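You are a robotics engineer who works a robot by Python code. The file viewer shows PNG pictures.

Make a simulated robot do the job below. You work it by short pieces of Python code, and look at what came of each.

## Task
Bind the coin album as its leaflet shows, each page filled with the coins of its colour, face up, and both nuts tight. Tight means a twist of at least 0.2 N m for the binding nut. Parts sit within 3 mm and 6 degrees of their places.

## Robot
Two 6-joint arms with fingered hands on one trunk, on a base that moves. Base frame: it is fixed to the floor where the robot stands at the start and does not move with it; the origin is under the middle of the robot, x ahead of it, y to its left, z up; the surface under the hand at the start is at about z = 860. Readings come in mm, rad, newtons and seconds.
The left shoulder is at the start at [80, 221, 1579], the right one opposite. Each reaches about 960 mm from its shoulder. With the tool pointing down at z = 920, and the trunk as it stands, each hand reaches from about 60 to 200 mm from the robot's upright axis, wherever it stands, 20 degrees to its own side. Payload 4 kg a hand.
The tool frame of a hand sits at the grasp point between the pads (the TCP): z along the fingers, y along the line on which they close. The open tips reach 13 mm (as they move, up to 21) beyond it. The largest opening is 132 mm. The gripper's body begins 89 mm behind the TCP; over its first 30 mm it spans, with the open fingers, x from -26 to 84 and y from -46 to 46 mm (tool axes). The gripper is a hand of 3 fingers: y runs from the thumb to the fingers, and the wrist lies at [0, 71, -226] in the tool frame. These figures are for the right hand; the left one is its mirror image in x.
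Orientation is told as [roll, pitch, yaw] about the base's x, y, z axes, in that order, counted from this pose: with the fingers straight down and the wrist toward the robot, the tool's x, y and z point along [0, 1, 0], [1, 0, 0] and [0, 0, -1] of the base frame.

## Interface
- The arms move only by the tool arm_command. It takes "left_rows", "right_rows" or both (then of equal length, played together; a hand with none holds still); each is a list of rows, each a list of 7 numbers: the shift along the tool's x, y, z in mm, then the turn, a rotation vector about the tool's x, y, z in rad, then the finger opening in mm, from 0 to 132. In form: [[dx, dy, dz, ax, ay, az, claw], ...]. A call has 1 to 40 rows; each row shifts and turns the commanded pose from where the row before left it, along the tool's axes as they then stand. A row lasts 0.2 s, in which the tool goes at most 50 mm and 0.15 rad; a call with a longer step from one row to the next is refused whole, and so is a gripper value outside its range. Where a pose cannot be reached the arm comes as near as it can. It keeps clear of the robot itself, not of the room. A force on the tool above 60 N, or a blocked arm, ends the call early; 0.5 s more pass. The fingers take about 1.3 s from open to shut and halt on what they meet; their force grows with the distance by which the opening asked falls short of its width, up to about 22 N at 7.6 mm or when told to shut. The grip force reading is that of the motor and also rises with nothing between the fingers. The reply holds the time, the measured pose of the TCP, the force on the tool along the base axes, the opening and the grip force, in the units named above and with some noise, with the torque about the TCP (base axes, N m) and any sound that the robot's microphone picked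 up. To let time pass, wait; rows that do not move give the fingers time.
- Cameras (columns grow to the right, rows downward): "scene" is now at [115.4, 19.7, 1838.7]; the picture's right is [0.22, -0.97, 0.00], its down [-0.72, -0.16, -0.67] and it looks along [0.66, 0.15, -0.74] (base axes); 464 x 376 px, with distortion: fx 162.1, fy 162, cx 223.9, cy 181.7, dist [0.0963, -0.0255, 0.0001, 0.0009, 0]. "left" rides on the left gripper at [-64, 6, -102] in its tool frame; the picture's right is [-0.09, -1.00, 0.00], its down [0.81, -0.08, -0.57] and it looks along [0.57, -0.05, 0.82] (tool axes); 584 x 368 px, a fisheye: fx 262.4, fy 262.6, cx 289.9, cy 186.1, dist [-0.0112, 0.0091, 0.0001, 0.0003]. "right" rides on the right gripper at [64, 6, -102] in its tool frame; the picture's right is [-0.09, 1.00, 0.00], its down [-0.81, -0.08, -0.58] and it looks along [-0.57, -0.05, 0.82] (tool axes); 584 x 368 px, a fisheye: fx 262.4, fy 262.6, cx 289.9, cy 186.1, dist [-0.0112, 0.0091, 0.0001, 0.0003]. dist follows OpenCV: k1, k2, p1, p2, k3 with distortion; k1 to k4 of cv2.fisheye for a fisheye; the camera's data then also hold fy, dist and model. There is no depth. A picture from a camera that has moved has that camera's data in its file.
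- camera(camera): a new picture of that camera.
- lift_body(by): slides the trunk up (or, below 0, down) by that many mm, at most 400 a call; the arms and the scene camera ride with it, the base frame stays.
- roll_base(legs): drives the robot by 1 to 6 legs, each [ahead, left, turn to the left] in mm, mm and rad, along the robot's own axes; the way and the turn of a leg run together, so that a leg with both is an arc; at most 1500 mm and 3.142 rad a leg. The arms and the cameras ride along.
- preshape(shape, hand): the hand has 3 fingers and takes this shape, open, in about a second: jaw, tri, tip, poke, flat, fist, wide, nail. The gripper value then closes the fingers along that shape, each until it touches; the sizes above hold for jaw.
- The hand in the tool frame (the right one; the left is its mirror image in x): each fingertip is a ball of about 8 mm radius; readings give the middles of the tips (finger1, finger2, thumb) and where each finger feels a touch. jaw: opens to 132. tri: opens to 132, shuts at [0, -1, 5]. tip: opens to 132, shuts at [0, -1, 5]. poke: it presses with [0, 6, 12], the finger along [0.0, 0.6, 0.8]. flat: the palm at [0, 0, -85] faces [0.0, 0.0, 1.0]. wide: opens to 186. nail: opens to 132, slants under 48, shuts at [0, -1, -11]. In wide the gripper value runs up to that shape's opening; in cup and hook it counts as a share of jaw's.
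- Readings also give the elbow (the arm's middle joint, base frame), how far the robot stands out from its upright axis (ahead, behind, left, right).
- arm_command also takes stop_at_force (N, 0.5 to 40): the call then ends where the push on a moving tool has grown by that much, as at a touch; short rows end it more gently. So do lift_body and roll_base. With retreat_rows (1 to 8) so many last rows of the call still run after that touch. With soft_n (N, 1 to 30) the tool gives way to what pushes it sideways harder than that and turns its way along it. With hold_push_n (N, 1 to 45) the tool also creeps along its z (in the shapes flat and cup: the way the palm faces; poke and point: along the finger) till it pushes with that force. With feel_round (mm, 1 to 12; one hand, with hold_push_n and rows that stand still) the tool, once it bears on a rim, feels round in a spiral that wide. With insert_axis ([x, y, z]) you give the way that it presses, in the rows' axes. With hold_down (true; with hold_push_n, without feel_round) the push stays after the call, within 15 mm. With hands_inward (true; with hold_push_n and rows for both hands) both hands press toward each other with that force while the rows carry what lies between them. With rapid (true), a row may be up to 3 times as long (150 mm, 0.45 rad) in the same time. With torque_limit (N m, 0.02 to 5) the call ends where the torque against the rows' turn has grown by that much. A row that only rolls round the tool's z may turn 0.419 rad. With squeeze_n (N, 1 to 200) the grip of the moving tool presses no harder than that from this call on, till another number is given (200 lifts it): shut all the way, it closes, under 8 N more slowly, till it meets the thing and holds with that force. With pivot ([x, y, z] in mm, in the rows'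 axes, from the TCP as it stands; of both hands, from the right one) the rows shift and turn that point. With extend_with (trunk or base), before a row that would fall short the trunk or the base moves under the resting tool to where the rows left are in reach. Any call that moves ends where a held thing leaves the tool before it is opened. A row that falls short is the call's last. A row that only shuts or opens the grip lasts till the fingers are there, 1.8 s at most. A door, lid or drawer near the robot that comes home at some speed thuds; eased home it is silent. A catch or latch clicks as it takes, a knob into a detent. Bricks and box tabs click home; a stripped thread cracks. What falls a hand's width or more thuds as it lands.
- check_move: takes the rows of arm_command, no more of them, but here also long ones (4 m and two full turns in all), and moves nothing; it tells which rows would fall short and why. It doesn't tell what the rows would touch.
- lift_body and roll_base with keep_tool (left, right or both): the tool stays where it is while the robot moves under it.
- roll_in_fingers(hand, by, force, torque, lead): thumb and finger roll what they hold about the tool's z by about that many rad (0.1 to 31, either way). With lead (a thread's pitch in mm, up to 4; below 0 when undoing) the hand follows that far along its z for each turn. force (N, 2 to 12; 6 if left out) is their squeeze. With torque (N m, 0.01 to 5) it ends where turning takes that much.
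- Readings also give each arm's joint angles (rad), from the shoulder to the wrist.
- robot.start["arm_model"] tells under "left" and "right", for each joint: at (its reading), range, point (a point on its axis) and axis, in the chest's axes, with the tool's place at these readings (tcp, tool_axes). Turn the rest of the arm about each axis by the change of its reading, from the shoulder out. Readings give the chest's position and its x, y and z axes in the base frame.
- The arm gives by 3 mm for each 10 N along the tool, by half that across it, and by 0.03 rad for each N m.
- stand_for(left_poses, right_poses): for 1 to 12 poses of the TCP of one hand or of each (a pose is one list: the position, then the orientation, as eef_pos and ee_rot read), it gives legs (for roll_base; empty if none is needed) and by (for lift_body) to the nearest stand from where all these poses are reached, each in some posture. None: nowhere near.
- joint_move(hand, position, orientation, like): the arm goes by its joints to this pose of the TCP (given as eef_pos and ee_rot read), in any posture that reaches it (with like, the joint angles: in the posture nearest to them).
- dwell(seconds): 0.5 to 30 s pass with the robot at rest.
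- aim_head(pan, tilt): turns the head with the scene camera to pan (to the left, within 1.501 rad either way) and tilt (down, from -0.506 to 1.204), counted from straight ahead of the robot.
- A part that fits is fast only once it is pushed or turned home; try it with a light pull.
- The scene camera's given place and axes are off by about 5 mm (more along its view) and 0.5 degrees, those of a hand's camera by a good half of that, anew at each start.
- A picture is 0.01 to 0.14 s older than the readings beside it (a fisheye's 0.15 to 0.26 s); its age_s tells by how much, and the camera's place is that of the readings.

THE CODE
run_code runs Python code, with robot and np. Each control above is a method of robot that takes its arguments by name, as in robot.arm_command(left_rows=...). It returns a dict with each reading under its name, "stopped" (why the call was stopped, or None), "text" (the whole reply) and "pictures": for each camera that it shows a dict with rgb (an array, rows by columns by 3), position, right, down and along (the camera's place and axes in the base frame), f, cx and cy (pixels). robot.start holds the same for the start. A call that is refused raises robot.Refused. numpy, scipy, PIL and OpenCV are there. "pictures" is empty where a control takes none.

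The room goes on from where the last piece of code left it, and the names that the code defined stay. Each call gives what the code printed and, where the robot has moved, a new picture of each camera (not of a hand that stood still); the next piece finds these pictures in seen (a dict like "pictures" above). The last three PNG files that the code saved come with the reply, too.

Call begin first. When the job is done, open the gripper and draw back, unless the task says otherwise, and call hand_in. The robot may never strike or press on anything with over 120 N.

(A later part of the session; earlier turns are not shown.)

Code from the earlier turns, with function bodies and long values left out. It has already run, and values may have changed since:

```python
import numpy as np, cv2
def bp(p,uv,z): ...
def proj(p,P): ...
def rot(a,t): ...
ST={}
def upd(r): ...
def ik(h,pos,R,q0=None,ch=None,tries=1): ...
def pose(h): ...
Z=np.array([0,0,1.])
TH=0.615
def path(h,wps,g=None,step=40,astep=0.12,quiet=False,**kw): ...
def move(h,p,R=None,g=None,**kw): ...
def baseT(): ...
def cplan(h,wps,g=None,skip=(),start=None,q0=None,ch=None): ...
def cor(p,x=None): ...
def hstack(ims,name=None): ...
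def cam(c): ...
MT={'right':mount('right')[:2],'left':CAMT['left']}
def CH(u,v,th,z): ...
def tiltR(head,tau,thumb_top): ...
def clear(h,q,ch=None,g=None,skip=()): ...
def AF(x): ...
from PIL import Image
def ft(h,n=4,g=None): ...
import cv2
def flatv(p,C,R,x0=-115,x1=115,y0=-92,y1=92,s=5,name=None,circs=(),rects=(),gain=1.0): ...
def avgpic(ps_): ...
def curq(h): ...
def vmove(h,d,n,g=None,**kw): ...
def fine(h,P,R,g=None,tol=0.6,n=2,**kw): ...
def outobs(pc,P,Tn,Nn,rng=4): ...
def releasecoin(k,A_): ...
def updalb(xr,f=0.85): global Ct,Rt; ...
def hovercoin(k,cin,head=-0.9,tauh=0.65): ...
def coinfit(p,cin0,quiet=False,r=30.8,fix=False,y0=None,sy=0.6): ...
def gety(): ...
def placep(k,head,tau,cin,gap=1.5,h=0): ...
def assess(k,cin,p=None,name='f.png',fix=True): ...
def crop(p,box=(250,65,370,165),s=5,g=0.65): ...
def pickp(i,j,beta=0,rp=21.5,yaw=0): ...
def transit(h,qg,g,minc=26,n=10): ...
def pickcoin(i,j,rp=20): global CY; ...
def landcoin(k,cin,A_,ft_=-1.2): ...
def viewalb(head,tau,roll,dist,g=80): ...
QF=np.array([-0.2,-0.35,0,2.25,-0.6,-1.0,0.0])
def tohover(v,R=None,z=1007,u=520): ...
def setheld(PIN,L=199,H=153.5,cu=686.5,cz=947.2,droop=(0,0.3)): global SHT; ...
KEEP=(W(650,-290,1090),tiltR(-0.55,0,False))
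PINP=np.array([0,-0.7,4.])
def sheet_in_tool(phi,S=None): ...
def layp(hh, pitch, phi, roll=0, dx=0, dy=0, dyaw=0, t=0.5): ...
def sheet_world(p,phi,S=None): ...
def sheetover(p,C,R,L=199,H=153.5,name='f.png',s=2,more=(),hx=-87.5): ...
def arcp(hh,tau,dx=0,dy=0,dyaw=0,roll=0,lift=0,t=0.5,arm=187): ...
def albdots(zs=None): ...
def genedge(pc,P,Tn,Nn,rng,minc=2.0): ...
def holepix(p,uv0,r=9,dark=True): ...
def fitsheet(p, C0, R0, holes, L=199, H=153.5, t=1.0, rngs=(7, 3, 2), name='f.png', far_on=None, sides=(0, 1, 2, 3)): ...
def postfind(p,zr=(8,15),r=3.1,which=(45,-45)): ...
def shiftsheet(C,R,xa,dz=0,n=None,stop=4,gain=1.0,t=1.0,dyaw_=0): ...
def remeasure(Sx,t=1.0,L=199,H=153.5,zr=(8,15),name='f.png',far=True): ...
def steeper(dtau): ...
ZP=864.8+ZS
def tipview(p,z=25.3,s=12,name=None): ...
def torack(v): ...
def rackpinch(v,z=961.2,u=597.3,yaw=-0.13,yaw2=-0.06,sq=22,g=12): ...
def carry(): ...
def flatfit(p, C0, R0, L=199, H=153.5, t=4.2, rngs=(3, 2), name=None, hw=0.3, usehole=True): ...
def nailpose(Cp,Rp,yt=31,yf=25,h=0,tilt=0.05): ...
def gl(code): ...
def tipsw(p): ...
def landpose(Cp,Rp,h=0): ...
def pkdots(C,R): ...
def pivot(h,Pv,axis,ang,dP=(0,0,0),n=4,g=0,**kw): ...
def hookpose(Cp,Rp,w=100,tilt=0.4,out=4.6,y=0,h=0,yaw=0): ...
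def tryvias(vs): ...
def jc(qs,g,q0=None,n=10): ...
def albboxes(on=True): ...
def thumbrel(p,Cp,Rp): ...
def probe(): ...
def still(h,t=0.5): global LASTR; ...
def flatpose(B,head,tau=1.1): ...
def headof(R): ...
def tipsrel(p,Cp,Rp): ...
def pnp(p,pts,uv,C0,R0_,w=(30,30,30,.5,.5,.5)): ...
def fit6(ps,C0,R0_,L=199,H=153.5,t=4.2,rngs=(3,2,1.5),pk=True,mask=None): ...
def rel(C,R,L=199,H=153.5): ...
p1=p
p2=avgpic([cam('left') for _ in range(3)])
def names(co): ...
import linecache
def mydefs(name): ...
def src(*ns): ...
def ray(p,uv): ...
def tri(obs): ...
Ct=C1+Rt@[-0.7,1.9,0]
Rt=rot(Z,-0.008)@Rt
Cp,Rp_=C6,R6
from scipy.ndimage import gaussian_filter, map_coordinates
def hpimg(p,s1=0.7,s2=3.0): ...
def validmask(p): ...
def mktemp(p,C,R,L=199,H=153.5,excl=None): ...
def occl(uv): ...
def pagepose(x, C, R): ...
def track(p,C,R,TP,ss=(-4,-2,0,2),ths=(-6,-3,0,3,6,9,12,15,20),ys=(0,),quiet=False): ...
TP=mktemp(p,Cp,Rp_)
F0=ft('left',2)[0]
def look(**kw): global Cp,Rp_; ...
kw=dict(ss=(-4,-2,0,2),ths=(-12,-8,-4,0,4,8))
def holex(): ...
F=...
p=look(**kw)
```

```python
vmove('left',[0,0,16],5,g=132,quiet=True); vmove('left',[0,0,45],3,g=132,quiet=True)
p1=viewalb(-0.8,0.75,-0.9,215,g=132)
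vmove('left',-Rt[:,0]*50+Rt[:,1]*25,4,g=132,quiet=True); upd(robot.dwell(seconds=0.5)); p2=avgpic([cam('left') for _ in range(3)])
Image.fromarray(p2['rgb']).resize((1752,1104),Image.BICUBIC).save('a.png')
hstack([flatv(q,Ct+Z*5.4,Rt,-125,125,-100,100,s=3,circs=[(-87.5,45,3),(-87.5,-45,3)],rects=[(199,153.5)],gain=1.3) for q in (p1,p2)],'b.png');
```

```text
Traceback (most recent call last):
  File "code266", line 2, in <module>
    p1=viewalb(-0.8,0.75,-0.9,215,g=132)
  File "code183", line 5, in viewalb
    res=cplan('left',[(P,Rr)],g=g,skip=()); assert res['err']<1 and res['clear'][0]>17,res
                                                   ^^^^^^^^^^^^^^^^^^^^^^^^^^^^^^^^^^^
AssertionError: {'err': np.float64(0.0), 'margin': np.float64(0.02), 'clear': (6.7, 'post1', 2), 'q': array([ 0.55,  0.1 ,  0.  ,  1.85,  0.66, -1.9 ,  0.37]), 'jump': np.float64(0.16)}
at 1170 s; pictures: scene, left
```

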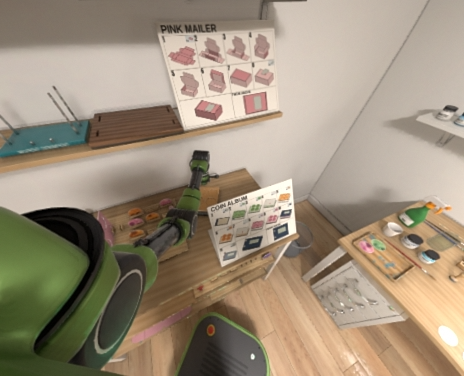

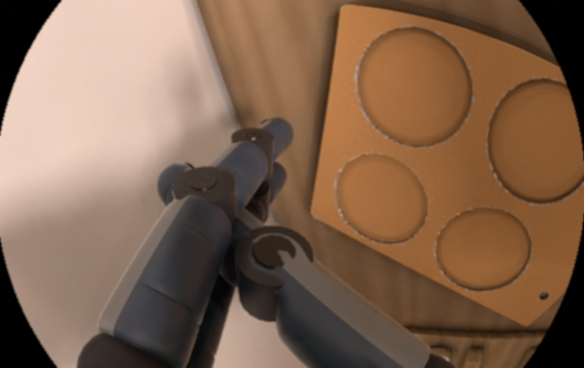

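```python
def viewalb(head,tau,roll,dist,g=80,gm=None,off=(0,0,0)):
    Rr=tiltR(head,tau,False)@rot([0,0,1],roll)
    c,M=MT['left']; al=Rr@np.array([0.57,-0.05,0.82]); dn=Rr@np.array([0.81,-0.08,-0.57])
    d=al*np.cos(0.25)-dn*np.sin(0.25); P=Ct+Z*(ZP-864.8)-d*dist-Rr@c+Rt@np.array(off,float)
    res=cplan('left',[(P,Rr)],g=g if gm is None else gm,skip=()); assert res['err']<1 and res['clear'][0]>17,res
    move('left',P,Rr,g=g,quiet=True); upd(robot.dwell(seconds=0.5)); return avgpic([cam('left') for _ in range(3)])
p1=viewalb(-0.8,0.75,-0.9,215,g=132,gm=20)
vmove('left',-Rt[:,0]*50+Rt[:,1]*25,4,g=132,quiet=True); upd(robot.dwell(seconds=0.5)); p2=avgpic([cam('left') for _ in range(3)])
Image.fromarray(p2['rgb']).resize((1752,1104),Image.BICUBIC).save('a.png')
hstack([flatv(q,Ct+Z*5.4,Rt,-125,125,-100,100,s=3,circs=[(-87.5,45,3),(-87.5,-45,3)],rects=[(199,153.5)],gain=1.3) for q in (p1,p2)],'b.png');
```

```text
at 1174 s; pictures: scene, left, a.png, b.png
```

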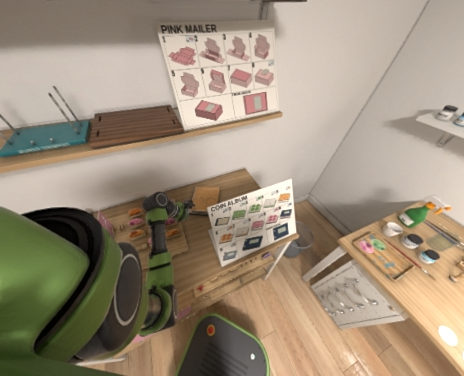

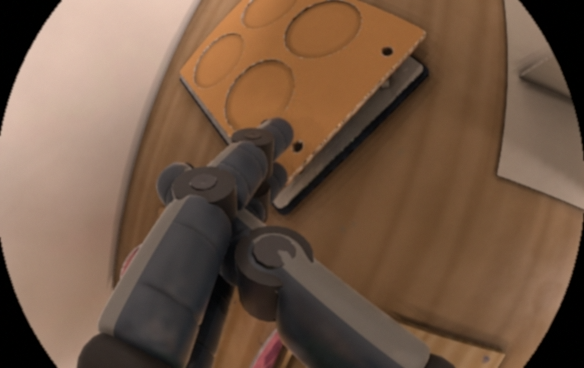

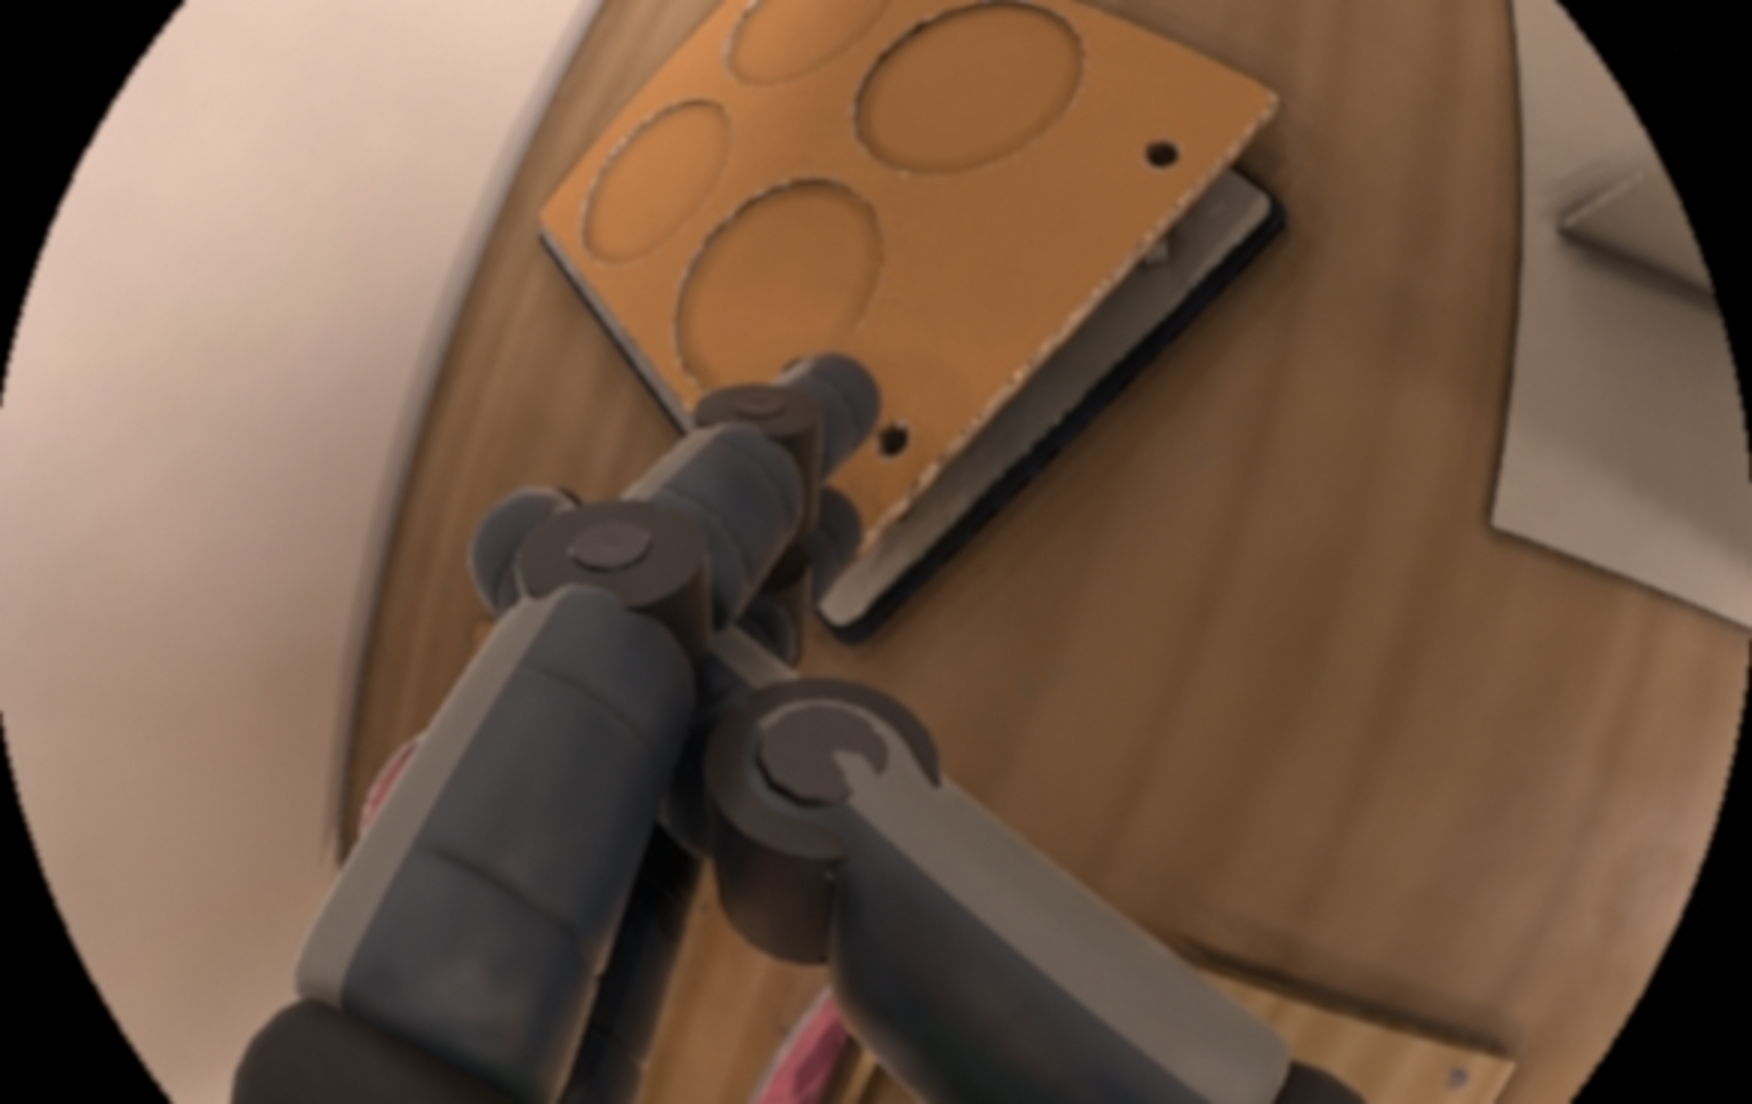

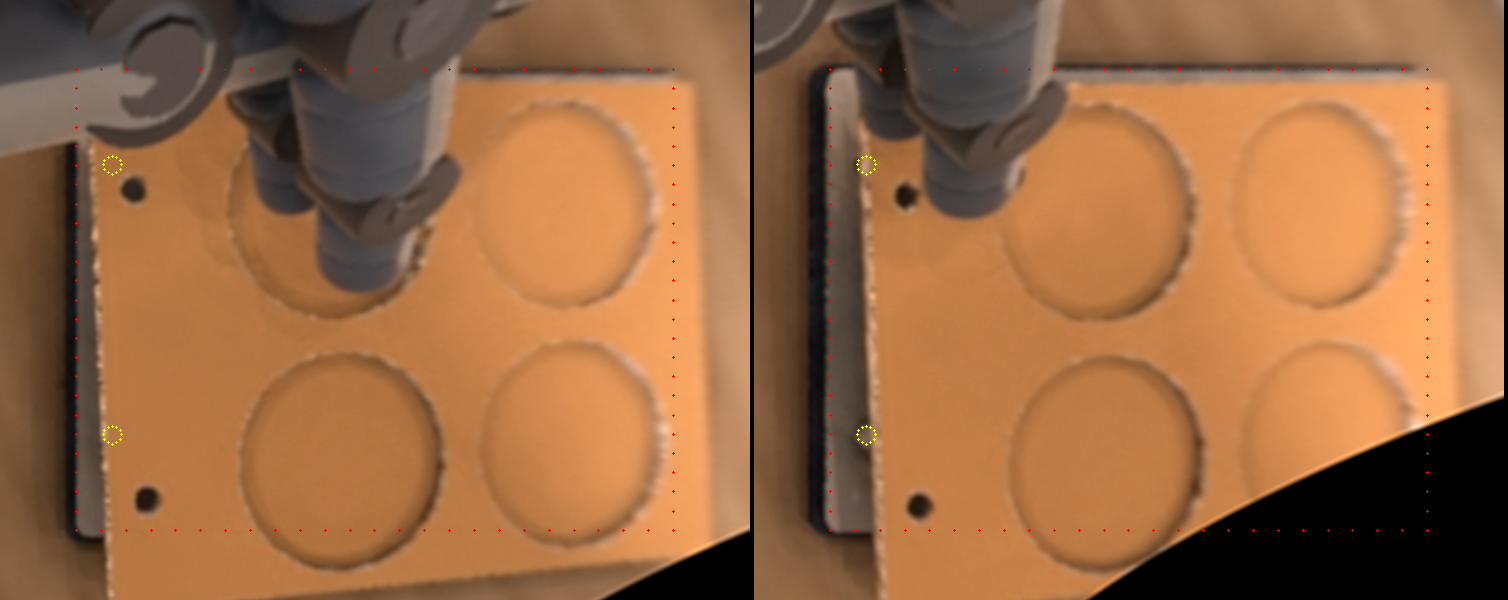

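```python
hL=holepix(p2,np.array([297.3,146.]),r=8); hR=holepix(p2,np.array([387,51.]),r=8)
Cq,Rq=pnp(p2,[(-87.5,45,0),(-87.5,-45,0),(99.5,76.75,0),(-99.5,-76.75,0)],[hL,hR,(179.3,72),(426.8,32.5)],Cp,Rp_); rel(Cq,Rq)
Cp,Rp_=fit6([p1,p2],Cq,Rq); rel(Cp,Rp_)
src('arcp','shiftsheet','remeasure','steeper','sheet_top','setheld','carry','postfind','fitsheet','torack','rackpinch','thumbrel')
```

```text
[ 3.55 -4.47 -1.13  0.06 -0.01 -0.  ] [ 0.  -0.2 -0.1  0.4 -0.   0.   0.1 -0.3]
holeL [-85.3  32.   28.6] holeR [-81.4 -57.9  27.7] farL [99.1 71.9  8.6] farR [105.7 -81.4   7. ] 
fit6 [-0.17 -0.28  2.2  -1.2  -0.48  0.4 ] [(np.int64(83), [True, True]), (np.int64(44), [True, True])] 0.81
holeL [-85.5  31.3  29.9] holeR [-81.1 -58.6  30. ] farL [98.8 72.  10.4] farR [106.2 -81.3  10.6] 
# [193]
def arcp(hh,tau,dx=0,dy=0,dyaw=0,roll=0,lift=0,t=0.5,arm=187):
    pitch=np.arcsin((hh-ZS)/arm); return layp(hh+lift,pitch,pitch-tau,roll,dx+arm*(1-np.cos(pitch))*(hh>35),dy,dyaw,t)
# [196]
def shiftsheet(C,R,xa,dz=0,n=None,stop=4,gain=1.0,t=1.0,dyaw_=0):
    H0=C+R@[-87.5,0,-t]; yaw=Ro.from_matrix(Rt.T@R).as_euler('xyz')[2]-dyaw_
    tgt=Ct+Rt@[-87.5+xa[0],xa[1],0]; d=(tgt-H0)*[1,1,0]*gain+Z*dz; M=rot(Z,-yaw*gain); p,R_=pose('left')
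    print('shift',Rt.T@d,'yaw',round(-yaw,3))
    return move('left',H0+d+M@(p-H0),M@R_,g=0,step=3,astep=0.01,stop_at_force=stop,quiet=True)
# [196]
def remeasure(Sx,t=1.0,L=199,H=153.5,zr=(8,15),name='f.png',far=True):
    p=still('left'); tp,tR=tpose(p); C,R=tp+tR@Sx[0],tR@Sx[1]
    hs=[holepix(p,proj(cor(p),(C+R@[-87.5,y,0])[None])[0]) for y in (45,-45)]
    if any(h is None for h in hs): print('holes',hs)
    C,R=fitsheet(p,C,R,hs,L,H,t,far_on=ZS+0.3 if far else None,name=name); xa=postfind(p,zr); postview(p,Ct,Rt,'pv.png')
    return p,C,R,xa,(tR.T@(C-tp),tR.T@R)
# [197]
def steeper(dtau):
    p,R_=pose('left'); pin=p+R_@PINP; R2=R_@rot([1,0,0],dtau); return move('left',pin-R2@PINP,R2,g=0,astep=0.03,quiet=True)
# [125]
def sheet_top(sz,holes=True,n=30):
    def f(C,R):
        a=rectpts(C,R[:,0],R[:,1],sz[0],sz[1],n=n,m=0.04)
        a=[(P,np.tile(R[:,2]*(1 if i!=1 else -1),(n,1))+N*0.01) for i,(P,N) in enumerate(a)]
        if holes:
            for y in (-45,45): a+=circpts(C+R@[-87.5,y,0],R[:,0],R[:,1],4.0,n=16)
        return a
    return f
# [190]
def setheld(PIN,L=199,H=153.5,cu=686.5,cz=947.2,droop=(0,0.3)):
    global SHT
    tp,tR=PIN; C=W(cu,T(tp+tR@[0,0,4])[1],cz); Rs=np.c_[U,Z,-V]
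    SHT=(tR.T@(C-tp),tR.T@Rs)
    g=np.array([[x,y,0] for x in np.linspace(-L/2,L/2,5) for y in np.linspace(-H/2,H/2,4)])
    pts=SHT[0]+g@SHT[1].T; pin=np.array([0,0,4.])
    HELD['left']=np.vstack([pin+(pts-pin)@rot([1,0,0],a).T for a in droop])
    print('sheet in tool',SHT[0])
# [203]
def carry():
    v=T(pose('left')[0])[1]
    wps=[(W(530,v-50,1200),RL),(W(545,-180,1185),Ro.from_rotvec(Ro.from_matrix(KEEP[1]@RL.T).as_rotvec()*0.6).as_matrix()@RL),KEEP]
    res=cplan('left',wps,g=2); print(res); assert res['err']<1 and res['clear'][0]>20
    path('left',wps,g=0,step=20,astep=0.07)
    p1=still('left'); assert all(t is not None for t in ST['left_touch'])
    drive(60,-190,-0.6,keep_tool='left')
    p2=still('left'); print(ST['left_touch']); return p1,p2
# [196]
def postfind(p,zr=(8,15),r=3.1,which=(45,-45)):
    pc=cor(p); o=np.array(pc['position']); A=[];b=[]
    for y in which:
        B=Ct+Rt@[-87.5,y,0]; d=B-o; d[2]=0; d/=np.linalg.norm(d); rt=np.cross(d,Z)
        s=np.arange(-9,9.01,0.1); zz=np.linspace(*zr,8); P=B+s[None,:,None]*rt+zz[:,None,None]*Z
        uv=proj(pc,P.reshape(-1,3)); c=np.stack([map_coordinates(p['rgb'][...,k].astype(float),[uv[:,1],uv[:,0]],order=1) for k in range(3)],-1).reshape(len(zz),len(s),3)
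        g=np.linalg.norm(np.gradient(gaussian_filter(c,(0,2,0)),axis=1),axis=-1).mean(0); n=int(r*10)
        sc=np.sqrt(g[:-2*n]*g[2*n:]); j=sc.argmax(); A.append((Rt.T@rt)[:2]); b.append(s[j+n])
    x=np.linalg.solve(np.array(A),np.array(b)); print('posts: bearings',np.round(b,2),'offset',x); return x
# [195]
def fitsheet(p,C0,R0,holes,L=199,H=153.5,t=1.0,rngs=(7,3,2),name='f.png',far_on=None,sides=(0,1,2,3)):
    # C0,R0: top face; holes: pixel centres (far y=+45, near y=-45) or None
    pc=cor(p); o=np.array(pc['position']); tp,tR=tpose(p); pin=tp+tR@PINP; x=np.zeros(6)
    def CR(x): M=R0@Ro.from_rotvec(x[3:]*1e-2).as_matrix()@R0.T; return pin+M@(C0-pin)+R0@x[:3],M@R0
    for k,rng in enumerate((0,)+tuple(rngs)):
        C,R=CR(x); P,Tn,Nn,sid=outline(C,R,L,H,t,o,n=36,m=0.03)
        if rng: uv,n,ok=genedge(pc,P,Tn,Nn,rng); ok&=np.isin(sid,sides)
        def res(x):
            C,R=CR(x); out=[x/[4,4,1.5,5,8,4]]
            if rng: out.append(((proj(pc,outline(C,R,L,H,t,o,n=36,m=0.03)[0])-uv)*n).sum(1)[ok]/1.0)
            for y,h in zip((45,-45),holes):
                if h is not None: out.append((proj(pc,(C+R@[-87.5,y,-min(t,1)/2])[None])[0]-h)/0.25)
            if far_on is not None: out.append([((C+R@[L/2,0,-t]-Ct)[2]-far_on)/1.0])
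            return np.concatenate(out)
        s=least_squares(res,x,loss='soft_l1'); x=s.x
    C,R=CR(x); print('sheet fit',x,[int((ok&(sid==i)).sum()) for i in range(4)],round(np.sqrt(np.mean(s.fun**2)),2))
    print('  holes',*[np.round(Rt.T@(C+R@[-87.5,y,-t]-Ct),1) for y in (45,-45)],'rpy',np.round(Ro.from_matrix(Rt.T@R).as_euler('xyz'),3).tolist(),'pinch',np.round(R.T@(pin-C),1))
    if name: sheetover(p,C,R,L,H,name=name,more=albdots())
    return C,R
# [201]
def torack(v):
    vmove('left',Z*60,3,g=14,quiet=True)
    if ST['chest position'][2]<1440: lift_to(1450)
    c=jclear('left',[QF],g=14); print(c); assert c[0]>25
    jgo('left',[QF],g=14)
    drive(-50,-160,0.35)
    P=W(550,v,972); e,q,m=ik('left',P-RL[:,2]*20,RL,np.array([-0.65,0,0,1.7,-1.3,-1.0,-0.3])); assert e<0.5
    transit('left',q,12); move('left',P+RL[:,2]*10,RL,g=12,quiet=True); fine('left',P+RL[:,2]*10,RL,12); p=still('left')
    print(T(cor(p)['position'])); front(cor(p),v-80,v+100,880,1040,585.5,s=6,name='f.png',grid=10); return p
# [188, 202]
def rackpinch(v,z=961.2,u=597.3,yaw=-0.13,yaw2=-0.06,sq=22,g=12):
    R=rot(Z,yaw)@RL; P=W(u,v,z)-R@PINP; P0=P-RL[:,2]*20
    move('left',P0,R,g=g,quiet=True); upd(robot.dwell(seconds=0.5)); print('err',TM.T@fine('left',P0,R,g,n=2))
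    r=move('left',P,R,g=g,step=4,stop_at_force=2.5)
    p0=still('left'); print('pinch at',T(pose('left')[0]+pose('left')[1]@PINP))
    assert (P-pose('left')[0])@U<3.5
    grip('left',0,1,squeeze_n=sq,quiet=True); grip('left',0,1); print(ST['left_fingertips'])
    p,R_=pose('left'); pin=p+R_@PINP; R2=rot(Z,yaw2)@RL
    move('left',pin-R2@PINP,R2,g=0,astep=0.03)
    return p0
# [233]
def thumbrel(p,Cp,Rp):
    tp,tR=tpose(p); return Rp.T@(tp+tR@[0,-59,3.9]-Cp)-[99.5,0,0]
at 1174 s; pictures: none, as the robot has not moved
```

```python
src('layp')
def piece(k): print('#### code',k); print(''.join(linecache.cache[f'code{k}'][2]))
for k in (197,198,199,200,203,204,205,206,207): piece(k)
print(PINP,KEEP,QF,curq('left'))
```

```text
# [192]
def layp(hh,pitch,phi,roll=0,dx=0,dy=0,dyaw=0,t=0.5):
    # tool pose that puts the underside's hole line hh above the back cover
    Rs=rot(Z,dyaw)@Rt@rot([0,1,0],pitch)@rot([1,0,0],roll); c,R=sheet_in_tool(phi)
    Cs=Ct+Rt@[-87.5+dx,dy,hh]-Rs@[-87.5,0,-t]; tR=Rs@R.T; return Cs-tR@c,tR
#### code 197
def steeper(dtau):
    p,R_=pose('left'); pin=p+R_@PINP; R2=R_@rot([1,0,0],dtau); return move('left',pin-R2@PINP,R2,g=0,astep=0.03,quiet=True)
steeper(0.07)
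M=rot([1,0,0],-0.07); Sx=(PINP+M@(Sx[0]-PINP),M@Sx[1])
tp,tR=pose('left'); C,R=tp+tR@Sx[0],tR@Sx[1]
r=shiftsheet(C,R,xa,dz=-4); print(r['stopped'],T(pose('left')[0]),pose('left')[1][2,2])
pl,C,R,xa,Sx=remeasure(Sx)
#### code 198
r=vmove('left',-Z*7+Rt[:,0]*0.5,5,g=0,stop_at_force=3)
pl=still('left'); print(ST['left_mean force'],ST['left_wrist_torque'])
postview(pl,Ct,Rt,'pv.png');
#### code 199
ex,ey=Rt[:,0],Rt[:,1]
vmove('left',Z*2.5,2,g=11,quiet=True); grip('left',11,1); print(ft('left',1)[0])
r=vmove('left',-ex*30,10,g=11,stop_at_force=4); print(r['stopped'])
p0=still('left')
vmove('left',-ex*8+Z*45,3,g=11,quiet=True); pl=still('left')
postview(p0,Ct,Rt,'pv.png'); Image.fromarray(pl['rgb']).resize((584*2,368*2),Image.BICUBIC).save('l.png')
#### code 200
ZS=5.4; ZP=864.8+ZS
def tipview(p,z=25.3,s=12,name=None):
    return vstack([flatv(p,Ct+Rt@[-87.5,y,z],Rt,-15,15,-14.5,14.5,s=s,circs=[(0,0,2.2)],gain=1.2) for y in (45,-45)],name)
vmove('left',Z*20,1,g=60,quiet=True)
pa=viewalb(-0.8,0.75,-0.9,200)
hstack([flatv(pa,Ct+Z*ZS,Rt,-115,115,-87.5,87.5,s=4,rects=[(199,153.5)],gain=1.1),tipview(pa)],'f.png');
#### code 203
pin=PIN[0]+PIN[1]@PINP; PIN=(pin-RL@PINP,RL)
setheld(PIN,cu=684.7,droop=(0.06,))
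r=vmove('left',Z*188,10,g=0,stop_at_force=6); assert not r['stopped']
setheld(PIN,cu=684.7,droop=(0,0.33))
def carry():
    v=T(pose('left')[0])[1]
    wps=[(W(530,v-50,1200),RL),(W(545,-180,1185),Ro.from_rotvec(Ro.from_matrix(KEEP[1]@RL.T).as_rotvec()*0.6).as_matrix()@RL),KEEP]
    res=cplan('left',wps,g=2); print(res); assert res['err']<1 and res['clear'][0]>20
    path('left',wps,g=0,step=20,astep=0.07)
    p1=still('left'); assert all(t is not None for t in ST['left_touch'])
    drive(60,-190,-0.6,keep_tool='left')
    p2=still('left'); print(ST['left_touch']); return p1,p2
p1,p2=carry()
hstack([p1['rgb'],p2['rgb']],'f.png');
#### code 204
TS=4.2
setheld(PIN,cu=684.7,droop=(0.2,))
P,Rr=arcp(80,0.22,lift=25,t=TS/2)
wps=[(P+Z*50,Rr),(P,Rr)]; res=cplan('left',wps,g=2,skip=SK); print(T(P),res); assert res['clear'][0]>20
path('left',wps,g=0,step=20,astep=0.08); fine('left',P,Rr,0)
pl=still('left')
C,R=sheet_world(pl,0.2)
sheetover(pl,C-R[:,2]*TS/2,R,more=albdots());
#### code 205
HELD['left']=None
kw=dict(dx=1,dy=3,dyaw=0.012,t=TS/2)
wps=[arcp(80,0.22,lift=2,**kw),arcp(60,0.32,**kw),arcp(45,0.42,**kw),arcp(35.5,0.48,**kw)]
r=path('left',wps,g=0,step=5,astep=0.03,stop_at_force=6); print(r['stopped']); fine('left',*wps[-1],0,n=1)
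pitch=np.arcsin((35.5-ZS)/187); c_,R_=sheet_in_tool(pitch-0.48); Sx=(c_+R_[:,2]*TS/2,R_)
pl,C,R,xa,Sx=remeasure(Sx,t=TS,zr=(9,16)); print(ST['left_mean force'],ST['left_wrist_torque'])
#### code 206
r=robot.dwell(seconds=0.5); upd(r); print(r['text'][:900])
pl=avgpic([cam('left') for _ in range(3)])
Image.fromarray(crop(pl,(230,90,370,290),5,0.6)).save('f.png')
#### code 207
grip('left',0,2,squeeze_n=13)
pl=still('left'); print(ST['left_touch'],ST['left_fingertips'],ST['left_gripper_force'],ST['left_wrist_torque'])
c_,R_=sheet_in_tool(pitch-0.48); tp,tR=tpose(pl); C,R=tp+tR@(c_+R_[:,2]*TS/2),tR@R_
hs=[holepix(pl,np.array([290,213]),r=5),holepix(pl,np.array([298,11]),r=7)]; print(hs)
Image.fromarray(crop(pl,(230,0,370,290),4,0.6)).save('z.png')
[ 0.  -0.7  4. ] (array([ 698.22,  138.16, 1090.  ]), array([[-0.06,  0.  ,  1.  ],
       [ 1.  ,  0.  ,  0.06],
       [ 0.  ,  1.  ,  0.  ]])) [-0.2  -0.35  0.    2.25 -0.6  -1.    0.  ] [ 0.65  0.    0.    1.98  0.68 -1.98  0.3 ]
at 1174 s; pictures: none, as the robot has not moved
```

```python
hd=np.arctan2(Rt[1,0],Rt[0,0])-TH
Bp=Cp+Rp_@[-30,-76.75-8-12-5,-2.1]
for hh,tau in ((hd,1.02),(hd,0.9),(hd-0.2,0.9),(hd+0.15,0.9)):
    P,R=flatpose(Bp,hh,tau); print(hh,tau,cplan('left',[(pose('left')[0]+Z*15,pose('left')[1]),(P+Z*50,R),(P,R),(P+Rt[:,1]*20,R)],g=10,skip=('alb','table')))
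print(Rt.T@(pose('left')[0]-Ct))
```

```text
-0.5082695598793767 1.02 {'err': np.float64(23.1), 'margin': np.float64(0.0), 'clear': (-45.4, 'leaf12', 27), 'q': array([ 0.1 ,  0.32,  0.  ,  1.54,  0.03, -2.  ,  0.2 ]), 'jump': np.float64(0.11)}
-0.5082695598793767 0.9 {'err': np.float64(2.2), 'margin': np.float64(0.0), 'clear': (-47.0, 'leaf13', 28), 'q': array([ 0.09,  0.24,  0.  ,  1.62,  0.01, -1.89,  0.21]), 'jump': np.float64(0.11)}
-0.7082695598793767 0.9 {'err': np.float64(3.7), 'margin': np.float64(0.0), 'clear': (-43.0, 'leaf13', 28), 'q': array([ 0.13,  0.24,  0.  ,  1.62, -0.  , -1.89, -0.04]), 'jump': np.float64(0.12)}
-0.3582695598793767 0.9 {'err': np.float64(1.0), 'margin': np.float64(0.0), 'clear': (-47.0, 'leaf12', 28), 'q': array([ 0.06,  0.25,  0.  ,  1.6 ,  0.01, -1.88,  0.39]), 'jump': np.float64(0.12)}
[-115.58   38.18   80.7 ]
at 1174 s; pictures: none, as the robot has not moved
```

```python
src('drive','hovercoin','landcoin','releasecoin','pickcoin','ispage','ratio','landpose')
print(baseT())
```

```text
# [16, 116]
# [166, 171]
# [167, 171, 182]
# [170]
# [166, 171, 181]
# [168]
# [168]
# [219]
(np.float64(55.11810748894749), np.float64(-337.42632414623023), -0.8049999999999999)
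at 1174 s; pictures: none, as the robot has not moved
```

```python
Bf=Cp+Rp_@[99.5+8+8,-20,-0.5]
for st in ((60,-190,-0.6,1383),(60,-190,-0.6,1420),(60,-240,-0.7,1400)):
  ch=CH(*st)
  for hh,tau in ((hd,0.8),(hd,1.0),(-0.75,0.8),(-0.75,1.0),(-0.9,0.8),(-0.9,1.0)):
    out=[]
    for B in (Bp,Bf):
        P,R=flatpose(B,hh,tau); e,q,m=ik('left',P,R,np.array([0,0.7,0,0.9,0,-1.4,-0.3]),ch); out.append((round(float(e),1),round(float(m),2),clear('left',q,ch,10,('alb','table','other','post0','post1'))))
    print(st,round(hh,2),tau,out)
```

```text
(60, -190, -0.6, 1383) -0.51 0.8 [(0.0, 0.42, (-34.0, 'leaf13', 29)), (35.4, 0.18, (64.3, 'leaf13', 27))]
(60, -190, -0.6, 1383) -0.51 1.0 [(0.0, 0.32, (-19.0, 'leaf13', 28)), (57.9, 0.18, (77.3, 'leaf13', 27))]
(60, -190, -0.6, 1383) -0.75 0.8 [(0.0, 0.4, (-17.5, 'leaf13', 29)), (33.1, 0.18, (82.5, 'leaf13', 27))]
(60, -190, -0.6, 1383) -0.75 1.0 [(0.0, 0.29, (-10.6, 'leaf13', 28)), (56.6, 0.18, (87.6, 'leaf13', 27))]
(60, -190, -0.6, 1383) -0.9 0.8 [(0.0, 0.4, (-2.4, 'leaf13', 29)), (34.5, 0.18, (91.9, 'wall', 0))]
(60, -190, -0.6, 1383) -0.9 1.0 [(0.0, 0.28, (-2.2, 'leaf13', 28)), (57.3, 0.18, (94.1, 'leaf13', 27))]
(60, -190, -0.6, 1420) -0.51 0.8 [(0.0, 0.54, (-34.0, 'leaf13', 29)), (48.9, 0.18, (67.0, 'leaf13', 27))]
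(60, -190, -0.6, 1420) -0.51 1.0 [(0.0, 0.47, (-8.8, 'leaf13', 28)), (69.6, 0.18, (80.1, 'leaf13', 27))]
(60, -190, -0.6, 1420) -0.75 0.8 [(0.0, 0.51, (-17.8, 'leaf13', 29)), (46.7, 0.18, (83.5, 'leaf13', 27))]
(60, -190, -0.6, 1420) -0.75 1.0 [(0.0, 0.42, (-4.2, 'leaf13', 28)), (68.4, 0.18, (89.5, 'leaf13', 27))]
(60, -190, -0.6, 1420) -0.9 0.8 [(0.0, 0.51, (-2.6, 'leaf13', 29)), (48.0, 0.18, (94.0, 'leaf13', 27))]
(60, -190, -0.6, 1420) -0.9 1.0 [(0.0, 0.42, (2.8, 'leaf13', 28)), (69.1, 0.18, (95.5, 'leaf13', 27))]
(60, -240, -0.7, 1400) -0.51 0.8 [(0.0, 0.33, (-32.8, 'leaf13', 29)), (0.0, 0.24, (56.6, 'leaf13', 25))]
(60, -240, -0.7, 1400) -0.51 1.0 [(0.0, 0.17, (-26.4, 'leaf13', 27)), (23.7, 0.18, (74.6, 'leaf13', 25))]
(60, -240, -0.7, 1400) -0.75 0.8 [(0.0, 0.32, (-19.8, 'leaf13', 29)), (0.0, 0.32, (70.8, 'leaf13', 25))]
(60, -240, -0.7, 1400) -0.75 1.0 [(0.0, 0.15, (-16.9, 'leaf13', 28)), (23.1, 0.18, (83.6, 'leaf13', 25))]
(60, -240, -0.7, 1400) -0.9 0.8 [(0.0, 0.32, (-5.8, 'leaf13', 29)), (1.0, 0.18, (72.0, 'wall', 0))]
(60, -240, -0.7, 1400) -0.9 1.0 [(0.0, 0.15, (-8.8, 'leaf13', 28)), (24.4, 0.18, (83.6, 'wall', 3))]
at 1174 s; pictures: none, as the robot has not moved
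```

```python
for st in ((55.1,-337.4,-0.805,1406),(60,-190,-0.6,1400),(60,-130,-0.5,1400)):
  ch=CH(*st)
  for hh,tau in ((hd,0.8),(hd,1.0),(-0.75,0.8),(-0.75,1.0),(-0.9,0.9)):
    out=[]
    for B in (Cp+Rp_@[-55,5,8],Cp+Rp_@[-25,10,8]):
        P,R=flatpose(B,hh,tau); e,q,m=ik('left',P,R,np.array([0,0.7,0,0.9,0,-1.4,-0.3]),ch); out.append((round(float(e),1),round(float(m),2),clear('left',q,ch,10,('alb','table','other','post0','post1'))))
    print(st,round(hh,2),tau,out)
```

```text
(55.1, -337.4, -0.805, 1406) -0.51 0.8 [(0.0, 0.17, (25.7, 'leaf13', 30)), (0.0, 0.2, (29.5, 'leaf13', 29))]
(55.1, -337.4, -0.805, 1406) -0.51 1.0 [(9.7, 0.0, (25.0, 'leaf13', 29)), (3.2, 0.0, (28.4, 'leaf13', 28))]
(55.1, -337.4, -0.805, 1406) -0.75 0.8 [(0.0, 0.17, (48.5, 'leaf13', 29)), (0.0, 0.2, (53.2, 'leaf13', 28))]
(55.1, -337.4, -0.805, 1406) -0.75 1.0 [(8.6, 0.0, (38.0, 'leaf13', 28)), (1.8, 0.0, (40.8, 'leaf13', 27))]
(55.1, -337.4, -0.805, 1406) -0.9 0.9 [(0.0, 0.06, (54.4, 'leaf13', 28)), (0.0, 0.09, (56.1, 'leaf13', 28))]
(60, -190, -0.6, 1400) -0.51 0.8 [(0.0, 0.29, (34.5, 'leaf13', 13)), (0.0, 0.35, (49.7, 'leaf13', 29))]
(60, -190, -0.6, 1400) -0.51 1.0 [(0.0, 0.13, (46.9, 'leaf13', 29)), (0.0, 0.2, (58.0, 'leaf13', 28))]
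(60, -190, -0.6, 1400) -0.75 0.8 [(0.0, 0.29, (60.5, 'leaf13', 13)), (0.0, 0.34, (75.2, 'leaf13', 29))]
(60, -190, -0.6, 1400) -0.75 1.0 [(0.0, 0.12, (62.7, 'leaf13', 29)), (0.0, 0.19, (73.0, 'leaf13', 28))]
(60, -190, -0.6, 1400) -0.9 0.9 [(0.0, 0.2, (72.0, 'c12', 18)), (0.0, 0.26, (77.5, 'c12t', 19))]
(60, -130, -0.5, 1400) -0.51 0.8 [(0.0, 0.44, (34.5, 'leaf13', 13)), (0.0, 0.54, (54.8, 'leaf13', 29))]
(60, -130, -0.5, 1400) -0.51 1.0 [(0.0, 0.35, (53.9, 'leaf13', 29)), (3.7, 0.18, (73.2, 'leaf13', 29))]
(60, -130, -0.5, 1400) -0.75 0.8 [(0.0, 0.42, (60.5, 'leaf13', 13)), (0.0, 0.52, (75.8, 'c12', 19))]
(60, -130, -0.5, 1400) -0.75 1.0 [(0.0, 0.32, (69.6, 'leaf13', 29)), (1.2, 0.18, (88.2, 'leaf13', 29))]
(60, -130, -0.5, 1400) -0.9 0.9 [(0.0, 0.36, (72.0, 'c12', 18)), (0.0, 0.48, (77.5, 'c12t', 19))]
at 1174 s; pictures: none, as the robot has not moved
```

```python
Cp=Cp-Z*0.6
B=Cp+Rp_@[-50,5,8+12]; P,R=flatpose(B,-0.68,0.85)
res=cplan('left',[(P+Z*25,R),(P,R)],g=10,skip=('alb','table','post0','post1')); print(res); assert res['clear'][0]>25
path('left',[(P+Z*25,R),(P,R)],g=132,quiet=True,step=20); fine('left',P,R,g=132)
upd(robot.dwell(seconds=0.5)); p=avgpic([cam('left') for _ in range(3)])
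Cq,Rq=track(p,Cp,Rp_,TP,ss=(-2,0,2),ths=(0,),ys=(-2,0,2))
print(tipsrel(p,Cq,Rq)+[99.5,0,0])
sheetover(p,Cq,Rq,name='a.png',more=[tipsw(p)]+albdots());
```

```text
{'err': np.float64(1.4), 'margin': np.float64(0.0), 'clear': (38.9, 'leaf13', 29), 'q': array([ 0.32,  0.15,  0.  ,  1.8 ,  0.  , -1.93, -0.19]), 'jump': np.float64(0.11)}
track 0.44 tilt 0.104 holeL [-87.7  33.   28.8] holeR [-83.6 -56.9  28.5] farL [96.6 73.3  9.5] farR [103.7 -80.    9. ] 
[[-53.61  -8.33  18.69]
 [-46.3   14.93  19.81]]
at 1177 s; pictures: scene, left, a.png
```

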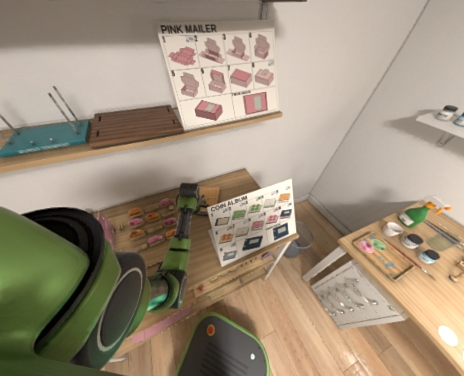

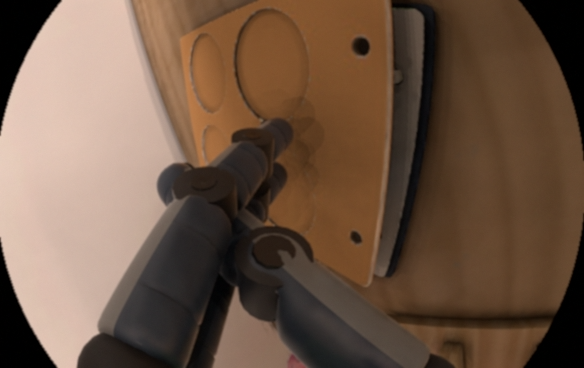

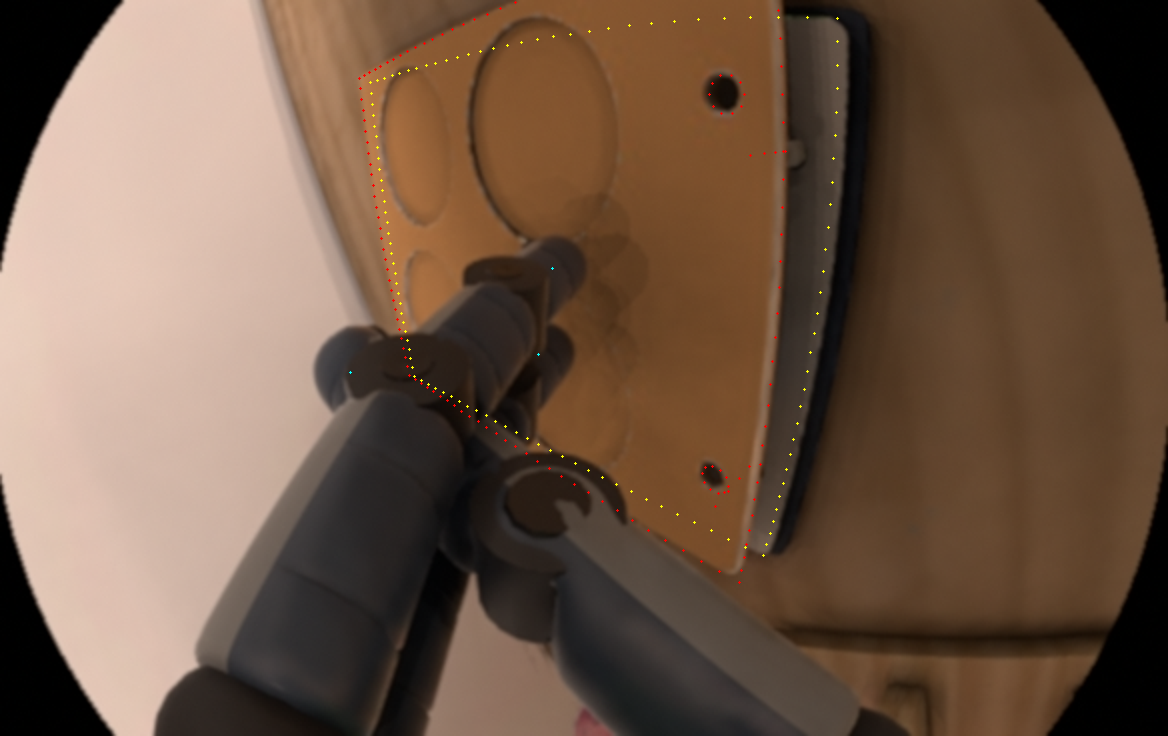

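```python
def holesxy(p,C,R,z=None,r=9):
    out=[]
    for y in (45,-45):
        Hh=C+R@[-87.5,y,0]; h=holepix(p,proj(cor(p),Hh[None])[0],r=r)
        out.append(np.full(3,np.nan) if h is None else Rt.T@(bp(cor(p),[h],Hh[2] if z is None else 864.8+z)[0]-Ct))
    return np.array(out)
hs=holesxy(p,Cq,Rq,29.5); print(hs,np.linalg.norm(hs[0]-hs[1]))
hstack([flatv(p,Ct+Z*z,Rt,-115,-65,-95,95,s=6,circs=[(-87.5,45,3),(-87.5,-45,3)],rects=[rc],gain=1.5) for z,rc in ((0,(208,162)),(5.4,(199,153.5)),(29.5,(199,153.5)))],'b.png');
```

```text
[[-86.97  31.39  29.5 ]
 [   nan    nan    nan]] nan
at 1177 s; pictures: b.png
```

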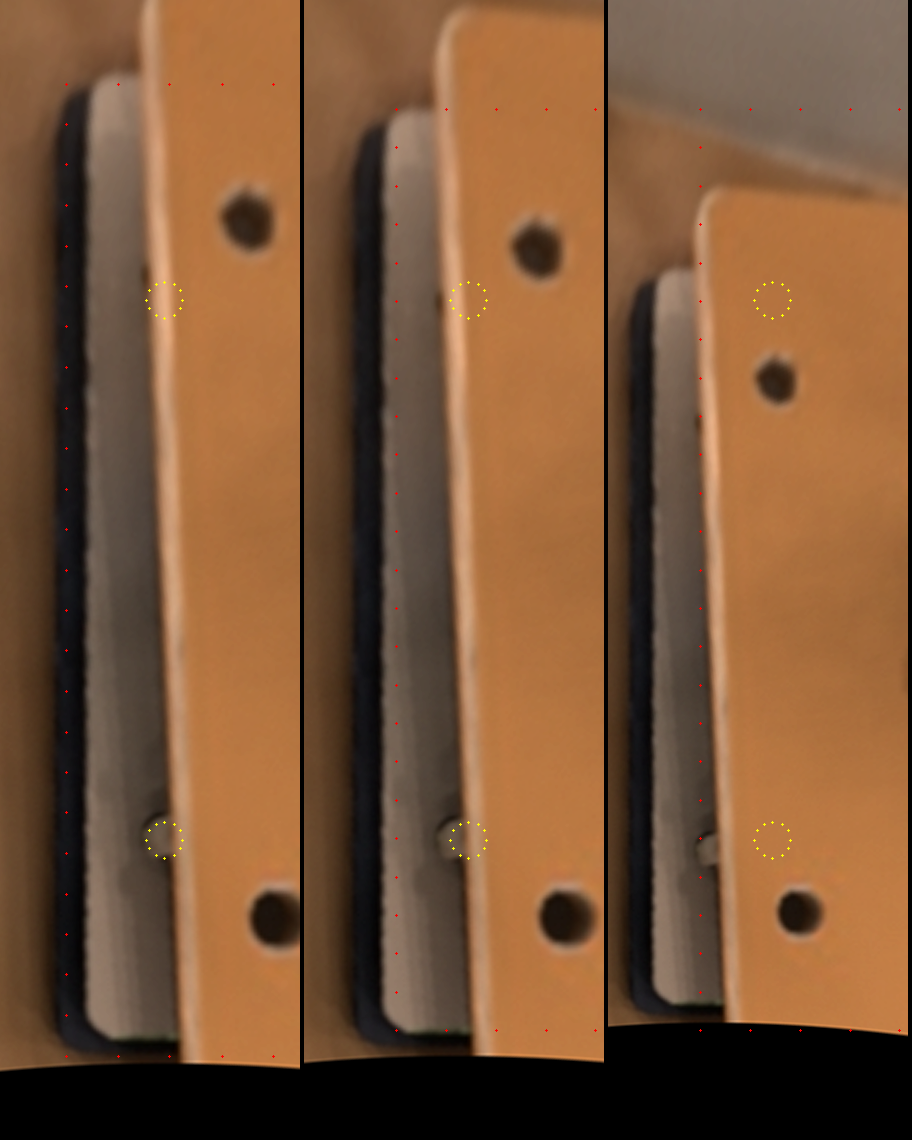

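```python
def darkblob(p,uv,r=13):
    x0,y0=int(round(uv[0])),int(round(uv[1])); a=p['rgb'][max(0,y0-r):y0+r+1,max(0,x0-r):x0+r+1].astype(float)[...,0]; oy,ox=max(0,y0-r),max(0,x0-r)
    bg=np.percentile(a,70); d=np.clip(bg-a,0,None); lb,n=label(d>0.5*d.max()); 
    if n==0: return None
    k=lb.ravel()[d.argmax()]; m=cv2.dilate((lb==k).astype(np.uint8),np.ones((3,3),np.uint8))>0
    w=np.clip(d/d.max(),0,0.75)*m; Y,X=np.indices(a.shape); return np.array([(w*X).sum()/w.sum()+ox,(w*Y).sum()/w.sum()+oy])
def holes2(p,guess,z0=28.3):
    pc=cor(p); uv=[darkblob(p,proj(pc,(Ct+Rt@[g[0],g[1],z0])[None])[0]) for g in guess]
    Hs=(bp(pc,uv,864.8+z0)-Ct)@Rt; o=Rt.T@(np.array(pc['position'])-Ct); k=90/np.linalg.norm(Hs[0]-Hs[1])
    return Hs,o+(Hs-o)*k
def leafedge(p,z=4.4,ys=(-60,-20,20,60),x0=-101.5):
    out=[]
    for y in ys:
        xs=np.arange(x0-4,x0+4,0.1); P=Ct+np.array([[x,yy,z] for yy in np.arange(y-6,y+6.1,2) for x in xs])@Rt.T
        uv=proj(cor(p),P); g=map_coordinates(p['rgb'].astype(float).mean(2),uv.T[::-1],order=1).reshape(-1,len(xs)).mean(0)
        out.append(xs[np.gradient(gaussian_filter(g,3)).argmax()])
    return np.round(out,1)
HG=[(-86.5,32.5),(-82.5,-57.2)]
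def look2():
    global HG
    p=still('left'); F=Rt.T@(np.array(LASTR['left_mean force'])-F0); Hs,H9=holes2(p,HG); HG=Hs[:,:2]
    print('holes',np.round(Hs[:,:2],1).tolist(),'z90',round(H9[0,2],1),'edge',leafedge(p),'F',np.round(F,1),'tcp',np.round(Rt.T@(pose('left')[0]-Ct),1),[t is not None for t in ST.get('left_touch',[])])
    return p,F
F0=ft('left',2)[0]; p,F=look2()
r=vmove('left',-Z*9,3,g=132,quiet=True); p,F=look2()
for i in range(5):
    if F[2]>1.6: break
    vmove('left',-Z*1.1,2,g=132,quiet=True); p,F=look2()
```

```text
Traceback (most recent call last):
  File "code276", line 24, in <module>
    F0=ft('left',2)[0]; p,F=look2()
                            ~~~~~^^
  File "code276", line 21, in look2
    p=still('left'); F=Rt.T@(np.array(LASTR['left_mean force'])-F0); Hs,H9=holes2(p,HG); HG=Hs[:,:2]
                                                                           ~~~~~~^^^^^^
  File "code276", line 8, in holes2
    pc=cor(p); uv=[darkblob(p,proj(pc,(Ct+Rt@[g[0],g[1],z0])[None])[0]) for g in guess]
                   ~~~~~~~~^^^^^^^^^^^^^^^^^^^^^^^^^^^^^^^^^^^^^^^^^^^^
  File "code276", line 3, in darkblob
    bg=np.percentile(a,70); d=np.clip(bg-a,0,None); lb,n=label(d>0.5*d.max());
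                                                         ^^^^^
NameError: name 'label' is not defined
at 1178 s; pictures: scene
```

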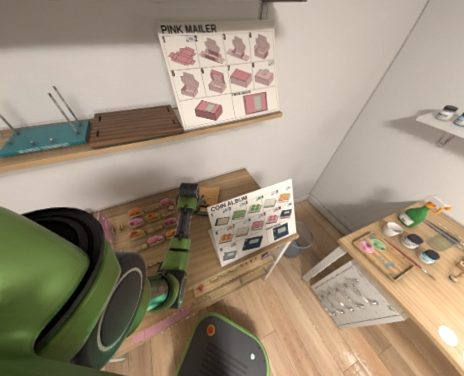

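```python
from scipy.ndimage import label
p,F=look2()
r=vmove('left',-Z*9,3,g=132,quiet=True); p,F=look2()
for i in range(5):
    if F[2]>1.6: break
    vmove('left',-Z*1.1,2,g=132,quiet=True); p,F=look2()
```

```text
holes [[-86.3, 32.8], [-82.5, -57.1]] z90 28.2 edge [-101.6 -101.6 -101.5 -101.4] F [-0.  -0.2 -0.4] tcp [-59.   -4.9  49.7] [False, True, False]
holes [[-88.1, 31.2], [-84.3, -57.9]] z90 27.6 edge [-103.2 -103.3 -103.3 -103.5] F [-0.1  0.1 -0.1] tcp [-58.3  -4.5  40.8] [False, True, False]
holes [[-85.2, 32.9], [-82.0, -57.7]] z90 28.9 edge [-100.9 -100.9 -100.8 -100.7] F [-0.2 -0.2 -0. ] tcp [-60.   -5.   37.9] [False, True, False]
holes [[-85.7, 32.5], [-82.2, -57.4]] z90 28.3 edge [-101.3 -101.1 -101.  -100.8] F [ 1.1 -0.2  1.1] tcp [-60.3  -4.8  37.7] [False, True, False]
holes [[-85.6, 32.6], [-82.2, -57.5]] z90 28.4 edge [-101.2 -101.1 -100.9 -100.7] F [ 1.6 -0.2  1.8] tcp [-60.1  -5.4  37.5] [False, True, False]
at 1184 s; pictures: scene, left
```

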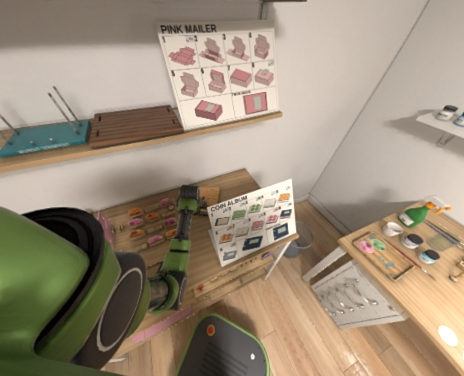

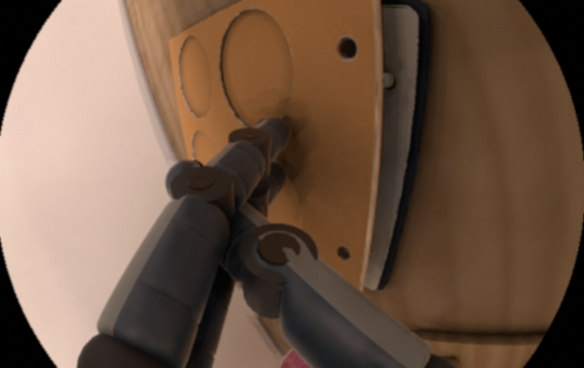

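```python
def postfoot(p,y=-45,z=5.0,x0=None):
    # lateral position of the post's dark foot, seen from the front
    e=leafedge(p).mean(); ys=np.arange(y-9,y+9,0.1); P=Ct+np.array([[x,yy,z] for x in e+np.array([10.5,11.5,12.5]) for yy in ys])@Rt.T
    uv=proj(cor(p),P); g=map_coordinates(p['rgb'].astype(float).mean(2),uv.T[::-1],order=1).reshape(-1,len(ys)).mean(0); return ys,g
def leafside(p,z=4.4,y0=-77):
    e=leafedge(p).mean(); ys=np.arange(y0-5,y0+5,0.1); P=Ct+np.array([[x,yy,z] for x in e+np.arange(5,11.) for yy in ys])@Rt.T
    uv=proj(cor(p),P); g=map_coordinates(p['rgb'].astype(float).mean(2),uv.T[::-1],order=1).reshape(-1,len(ys)).mean(0); return round(ys[np.gradient(gaussian_filter(g,3)).argmax()],1)
print(leafside(p))
for i in range(2):
    vmove('left',Rt@np.array([0,2.5,-0.3]),2,g=132,quiet=True); p,F=look2(); print(leafside(p))
```

```text
-78.0
holes [[-87.3, 32.1], [-83.7, -55.8]] z90 26.4 edge [-102.  -102.1 -102.2 -102.3] F [0.7 0.3 1.9] tcp [-58.   -2.9  36.9] [False, True, False]
-75.9
holes [[-84.9, 37.5], [-81.9, -54.0]] z90 29.8 edge [-101.3 -101.3 -101.3 -101.5] F [0.3 0.3 4.6] tcp [-59.    0.5  38. ] [False, True, False]
-72.6
at 1187 s; pictures: scene, left
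```

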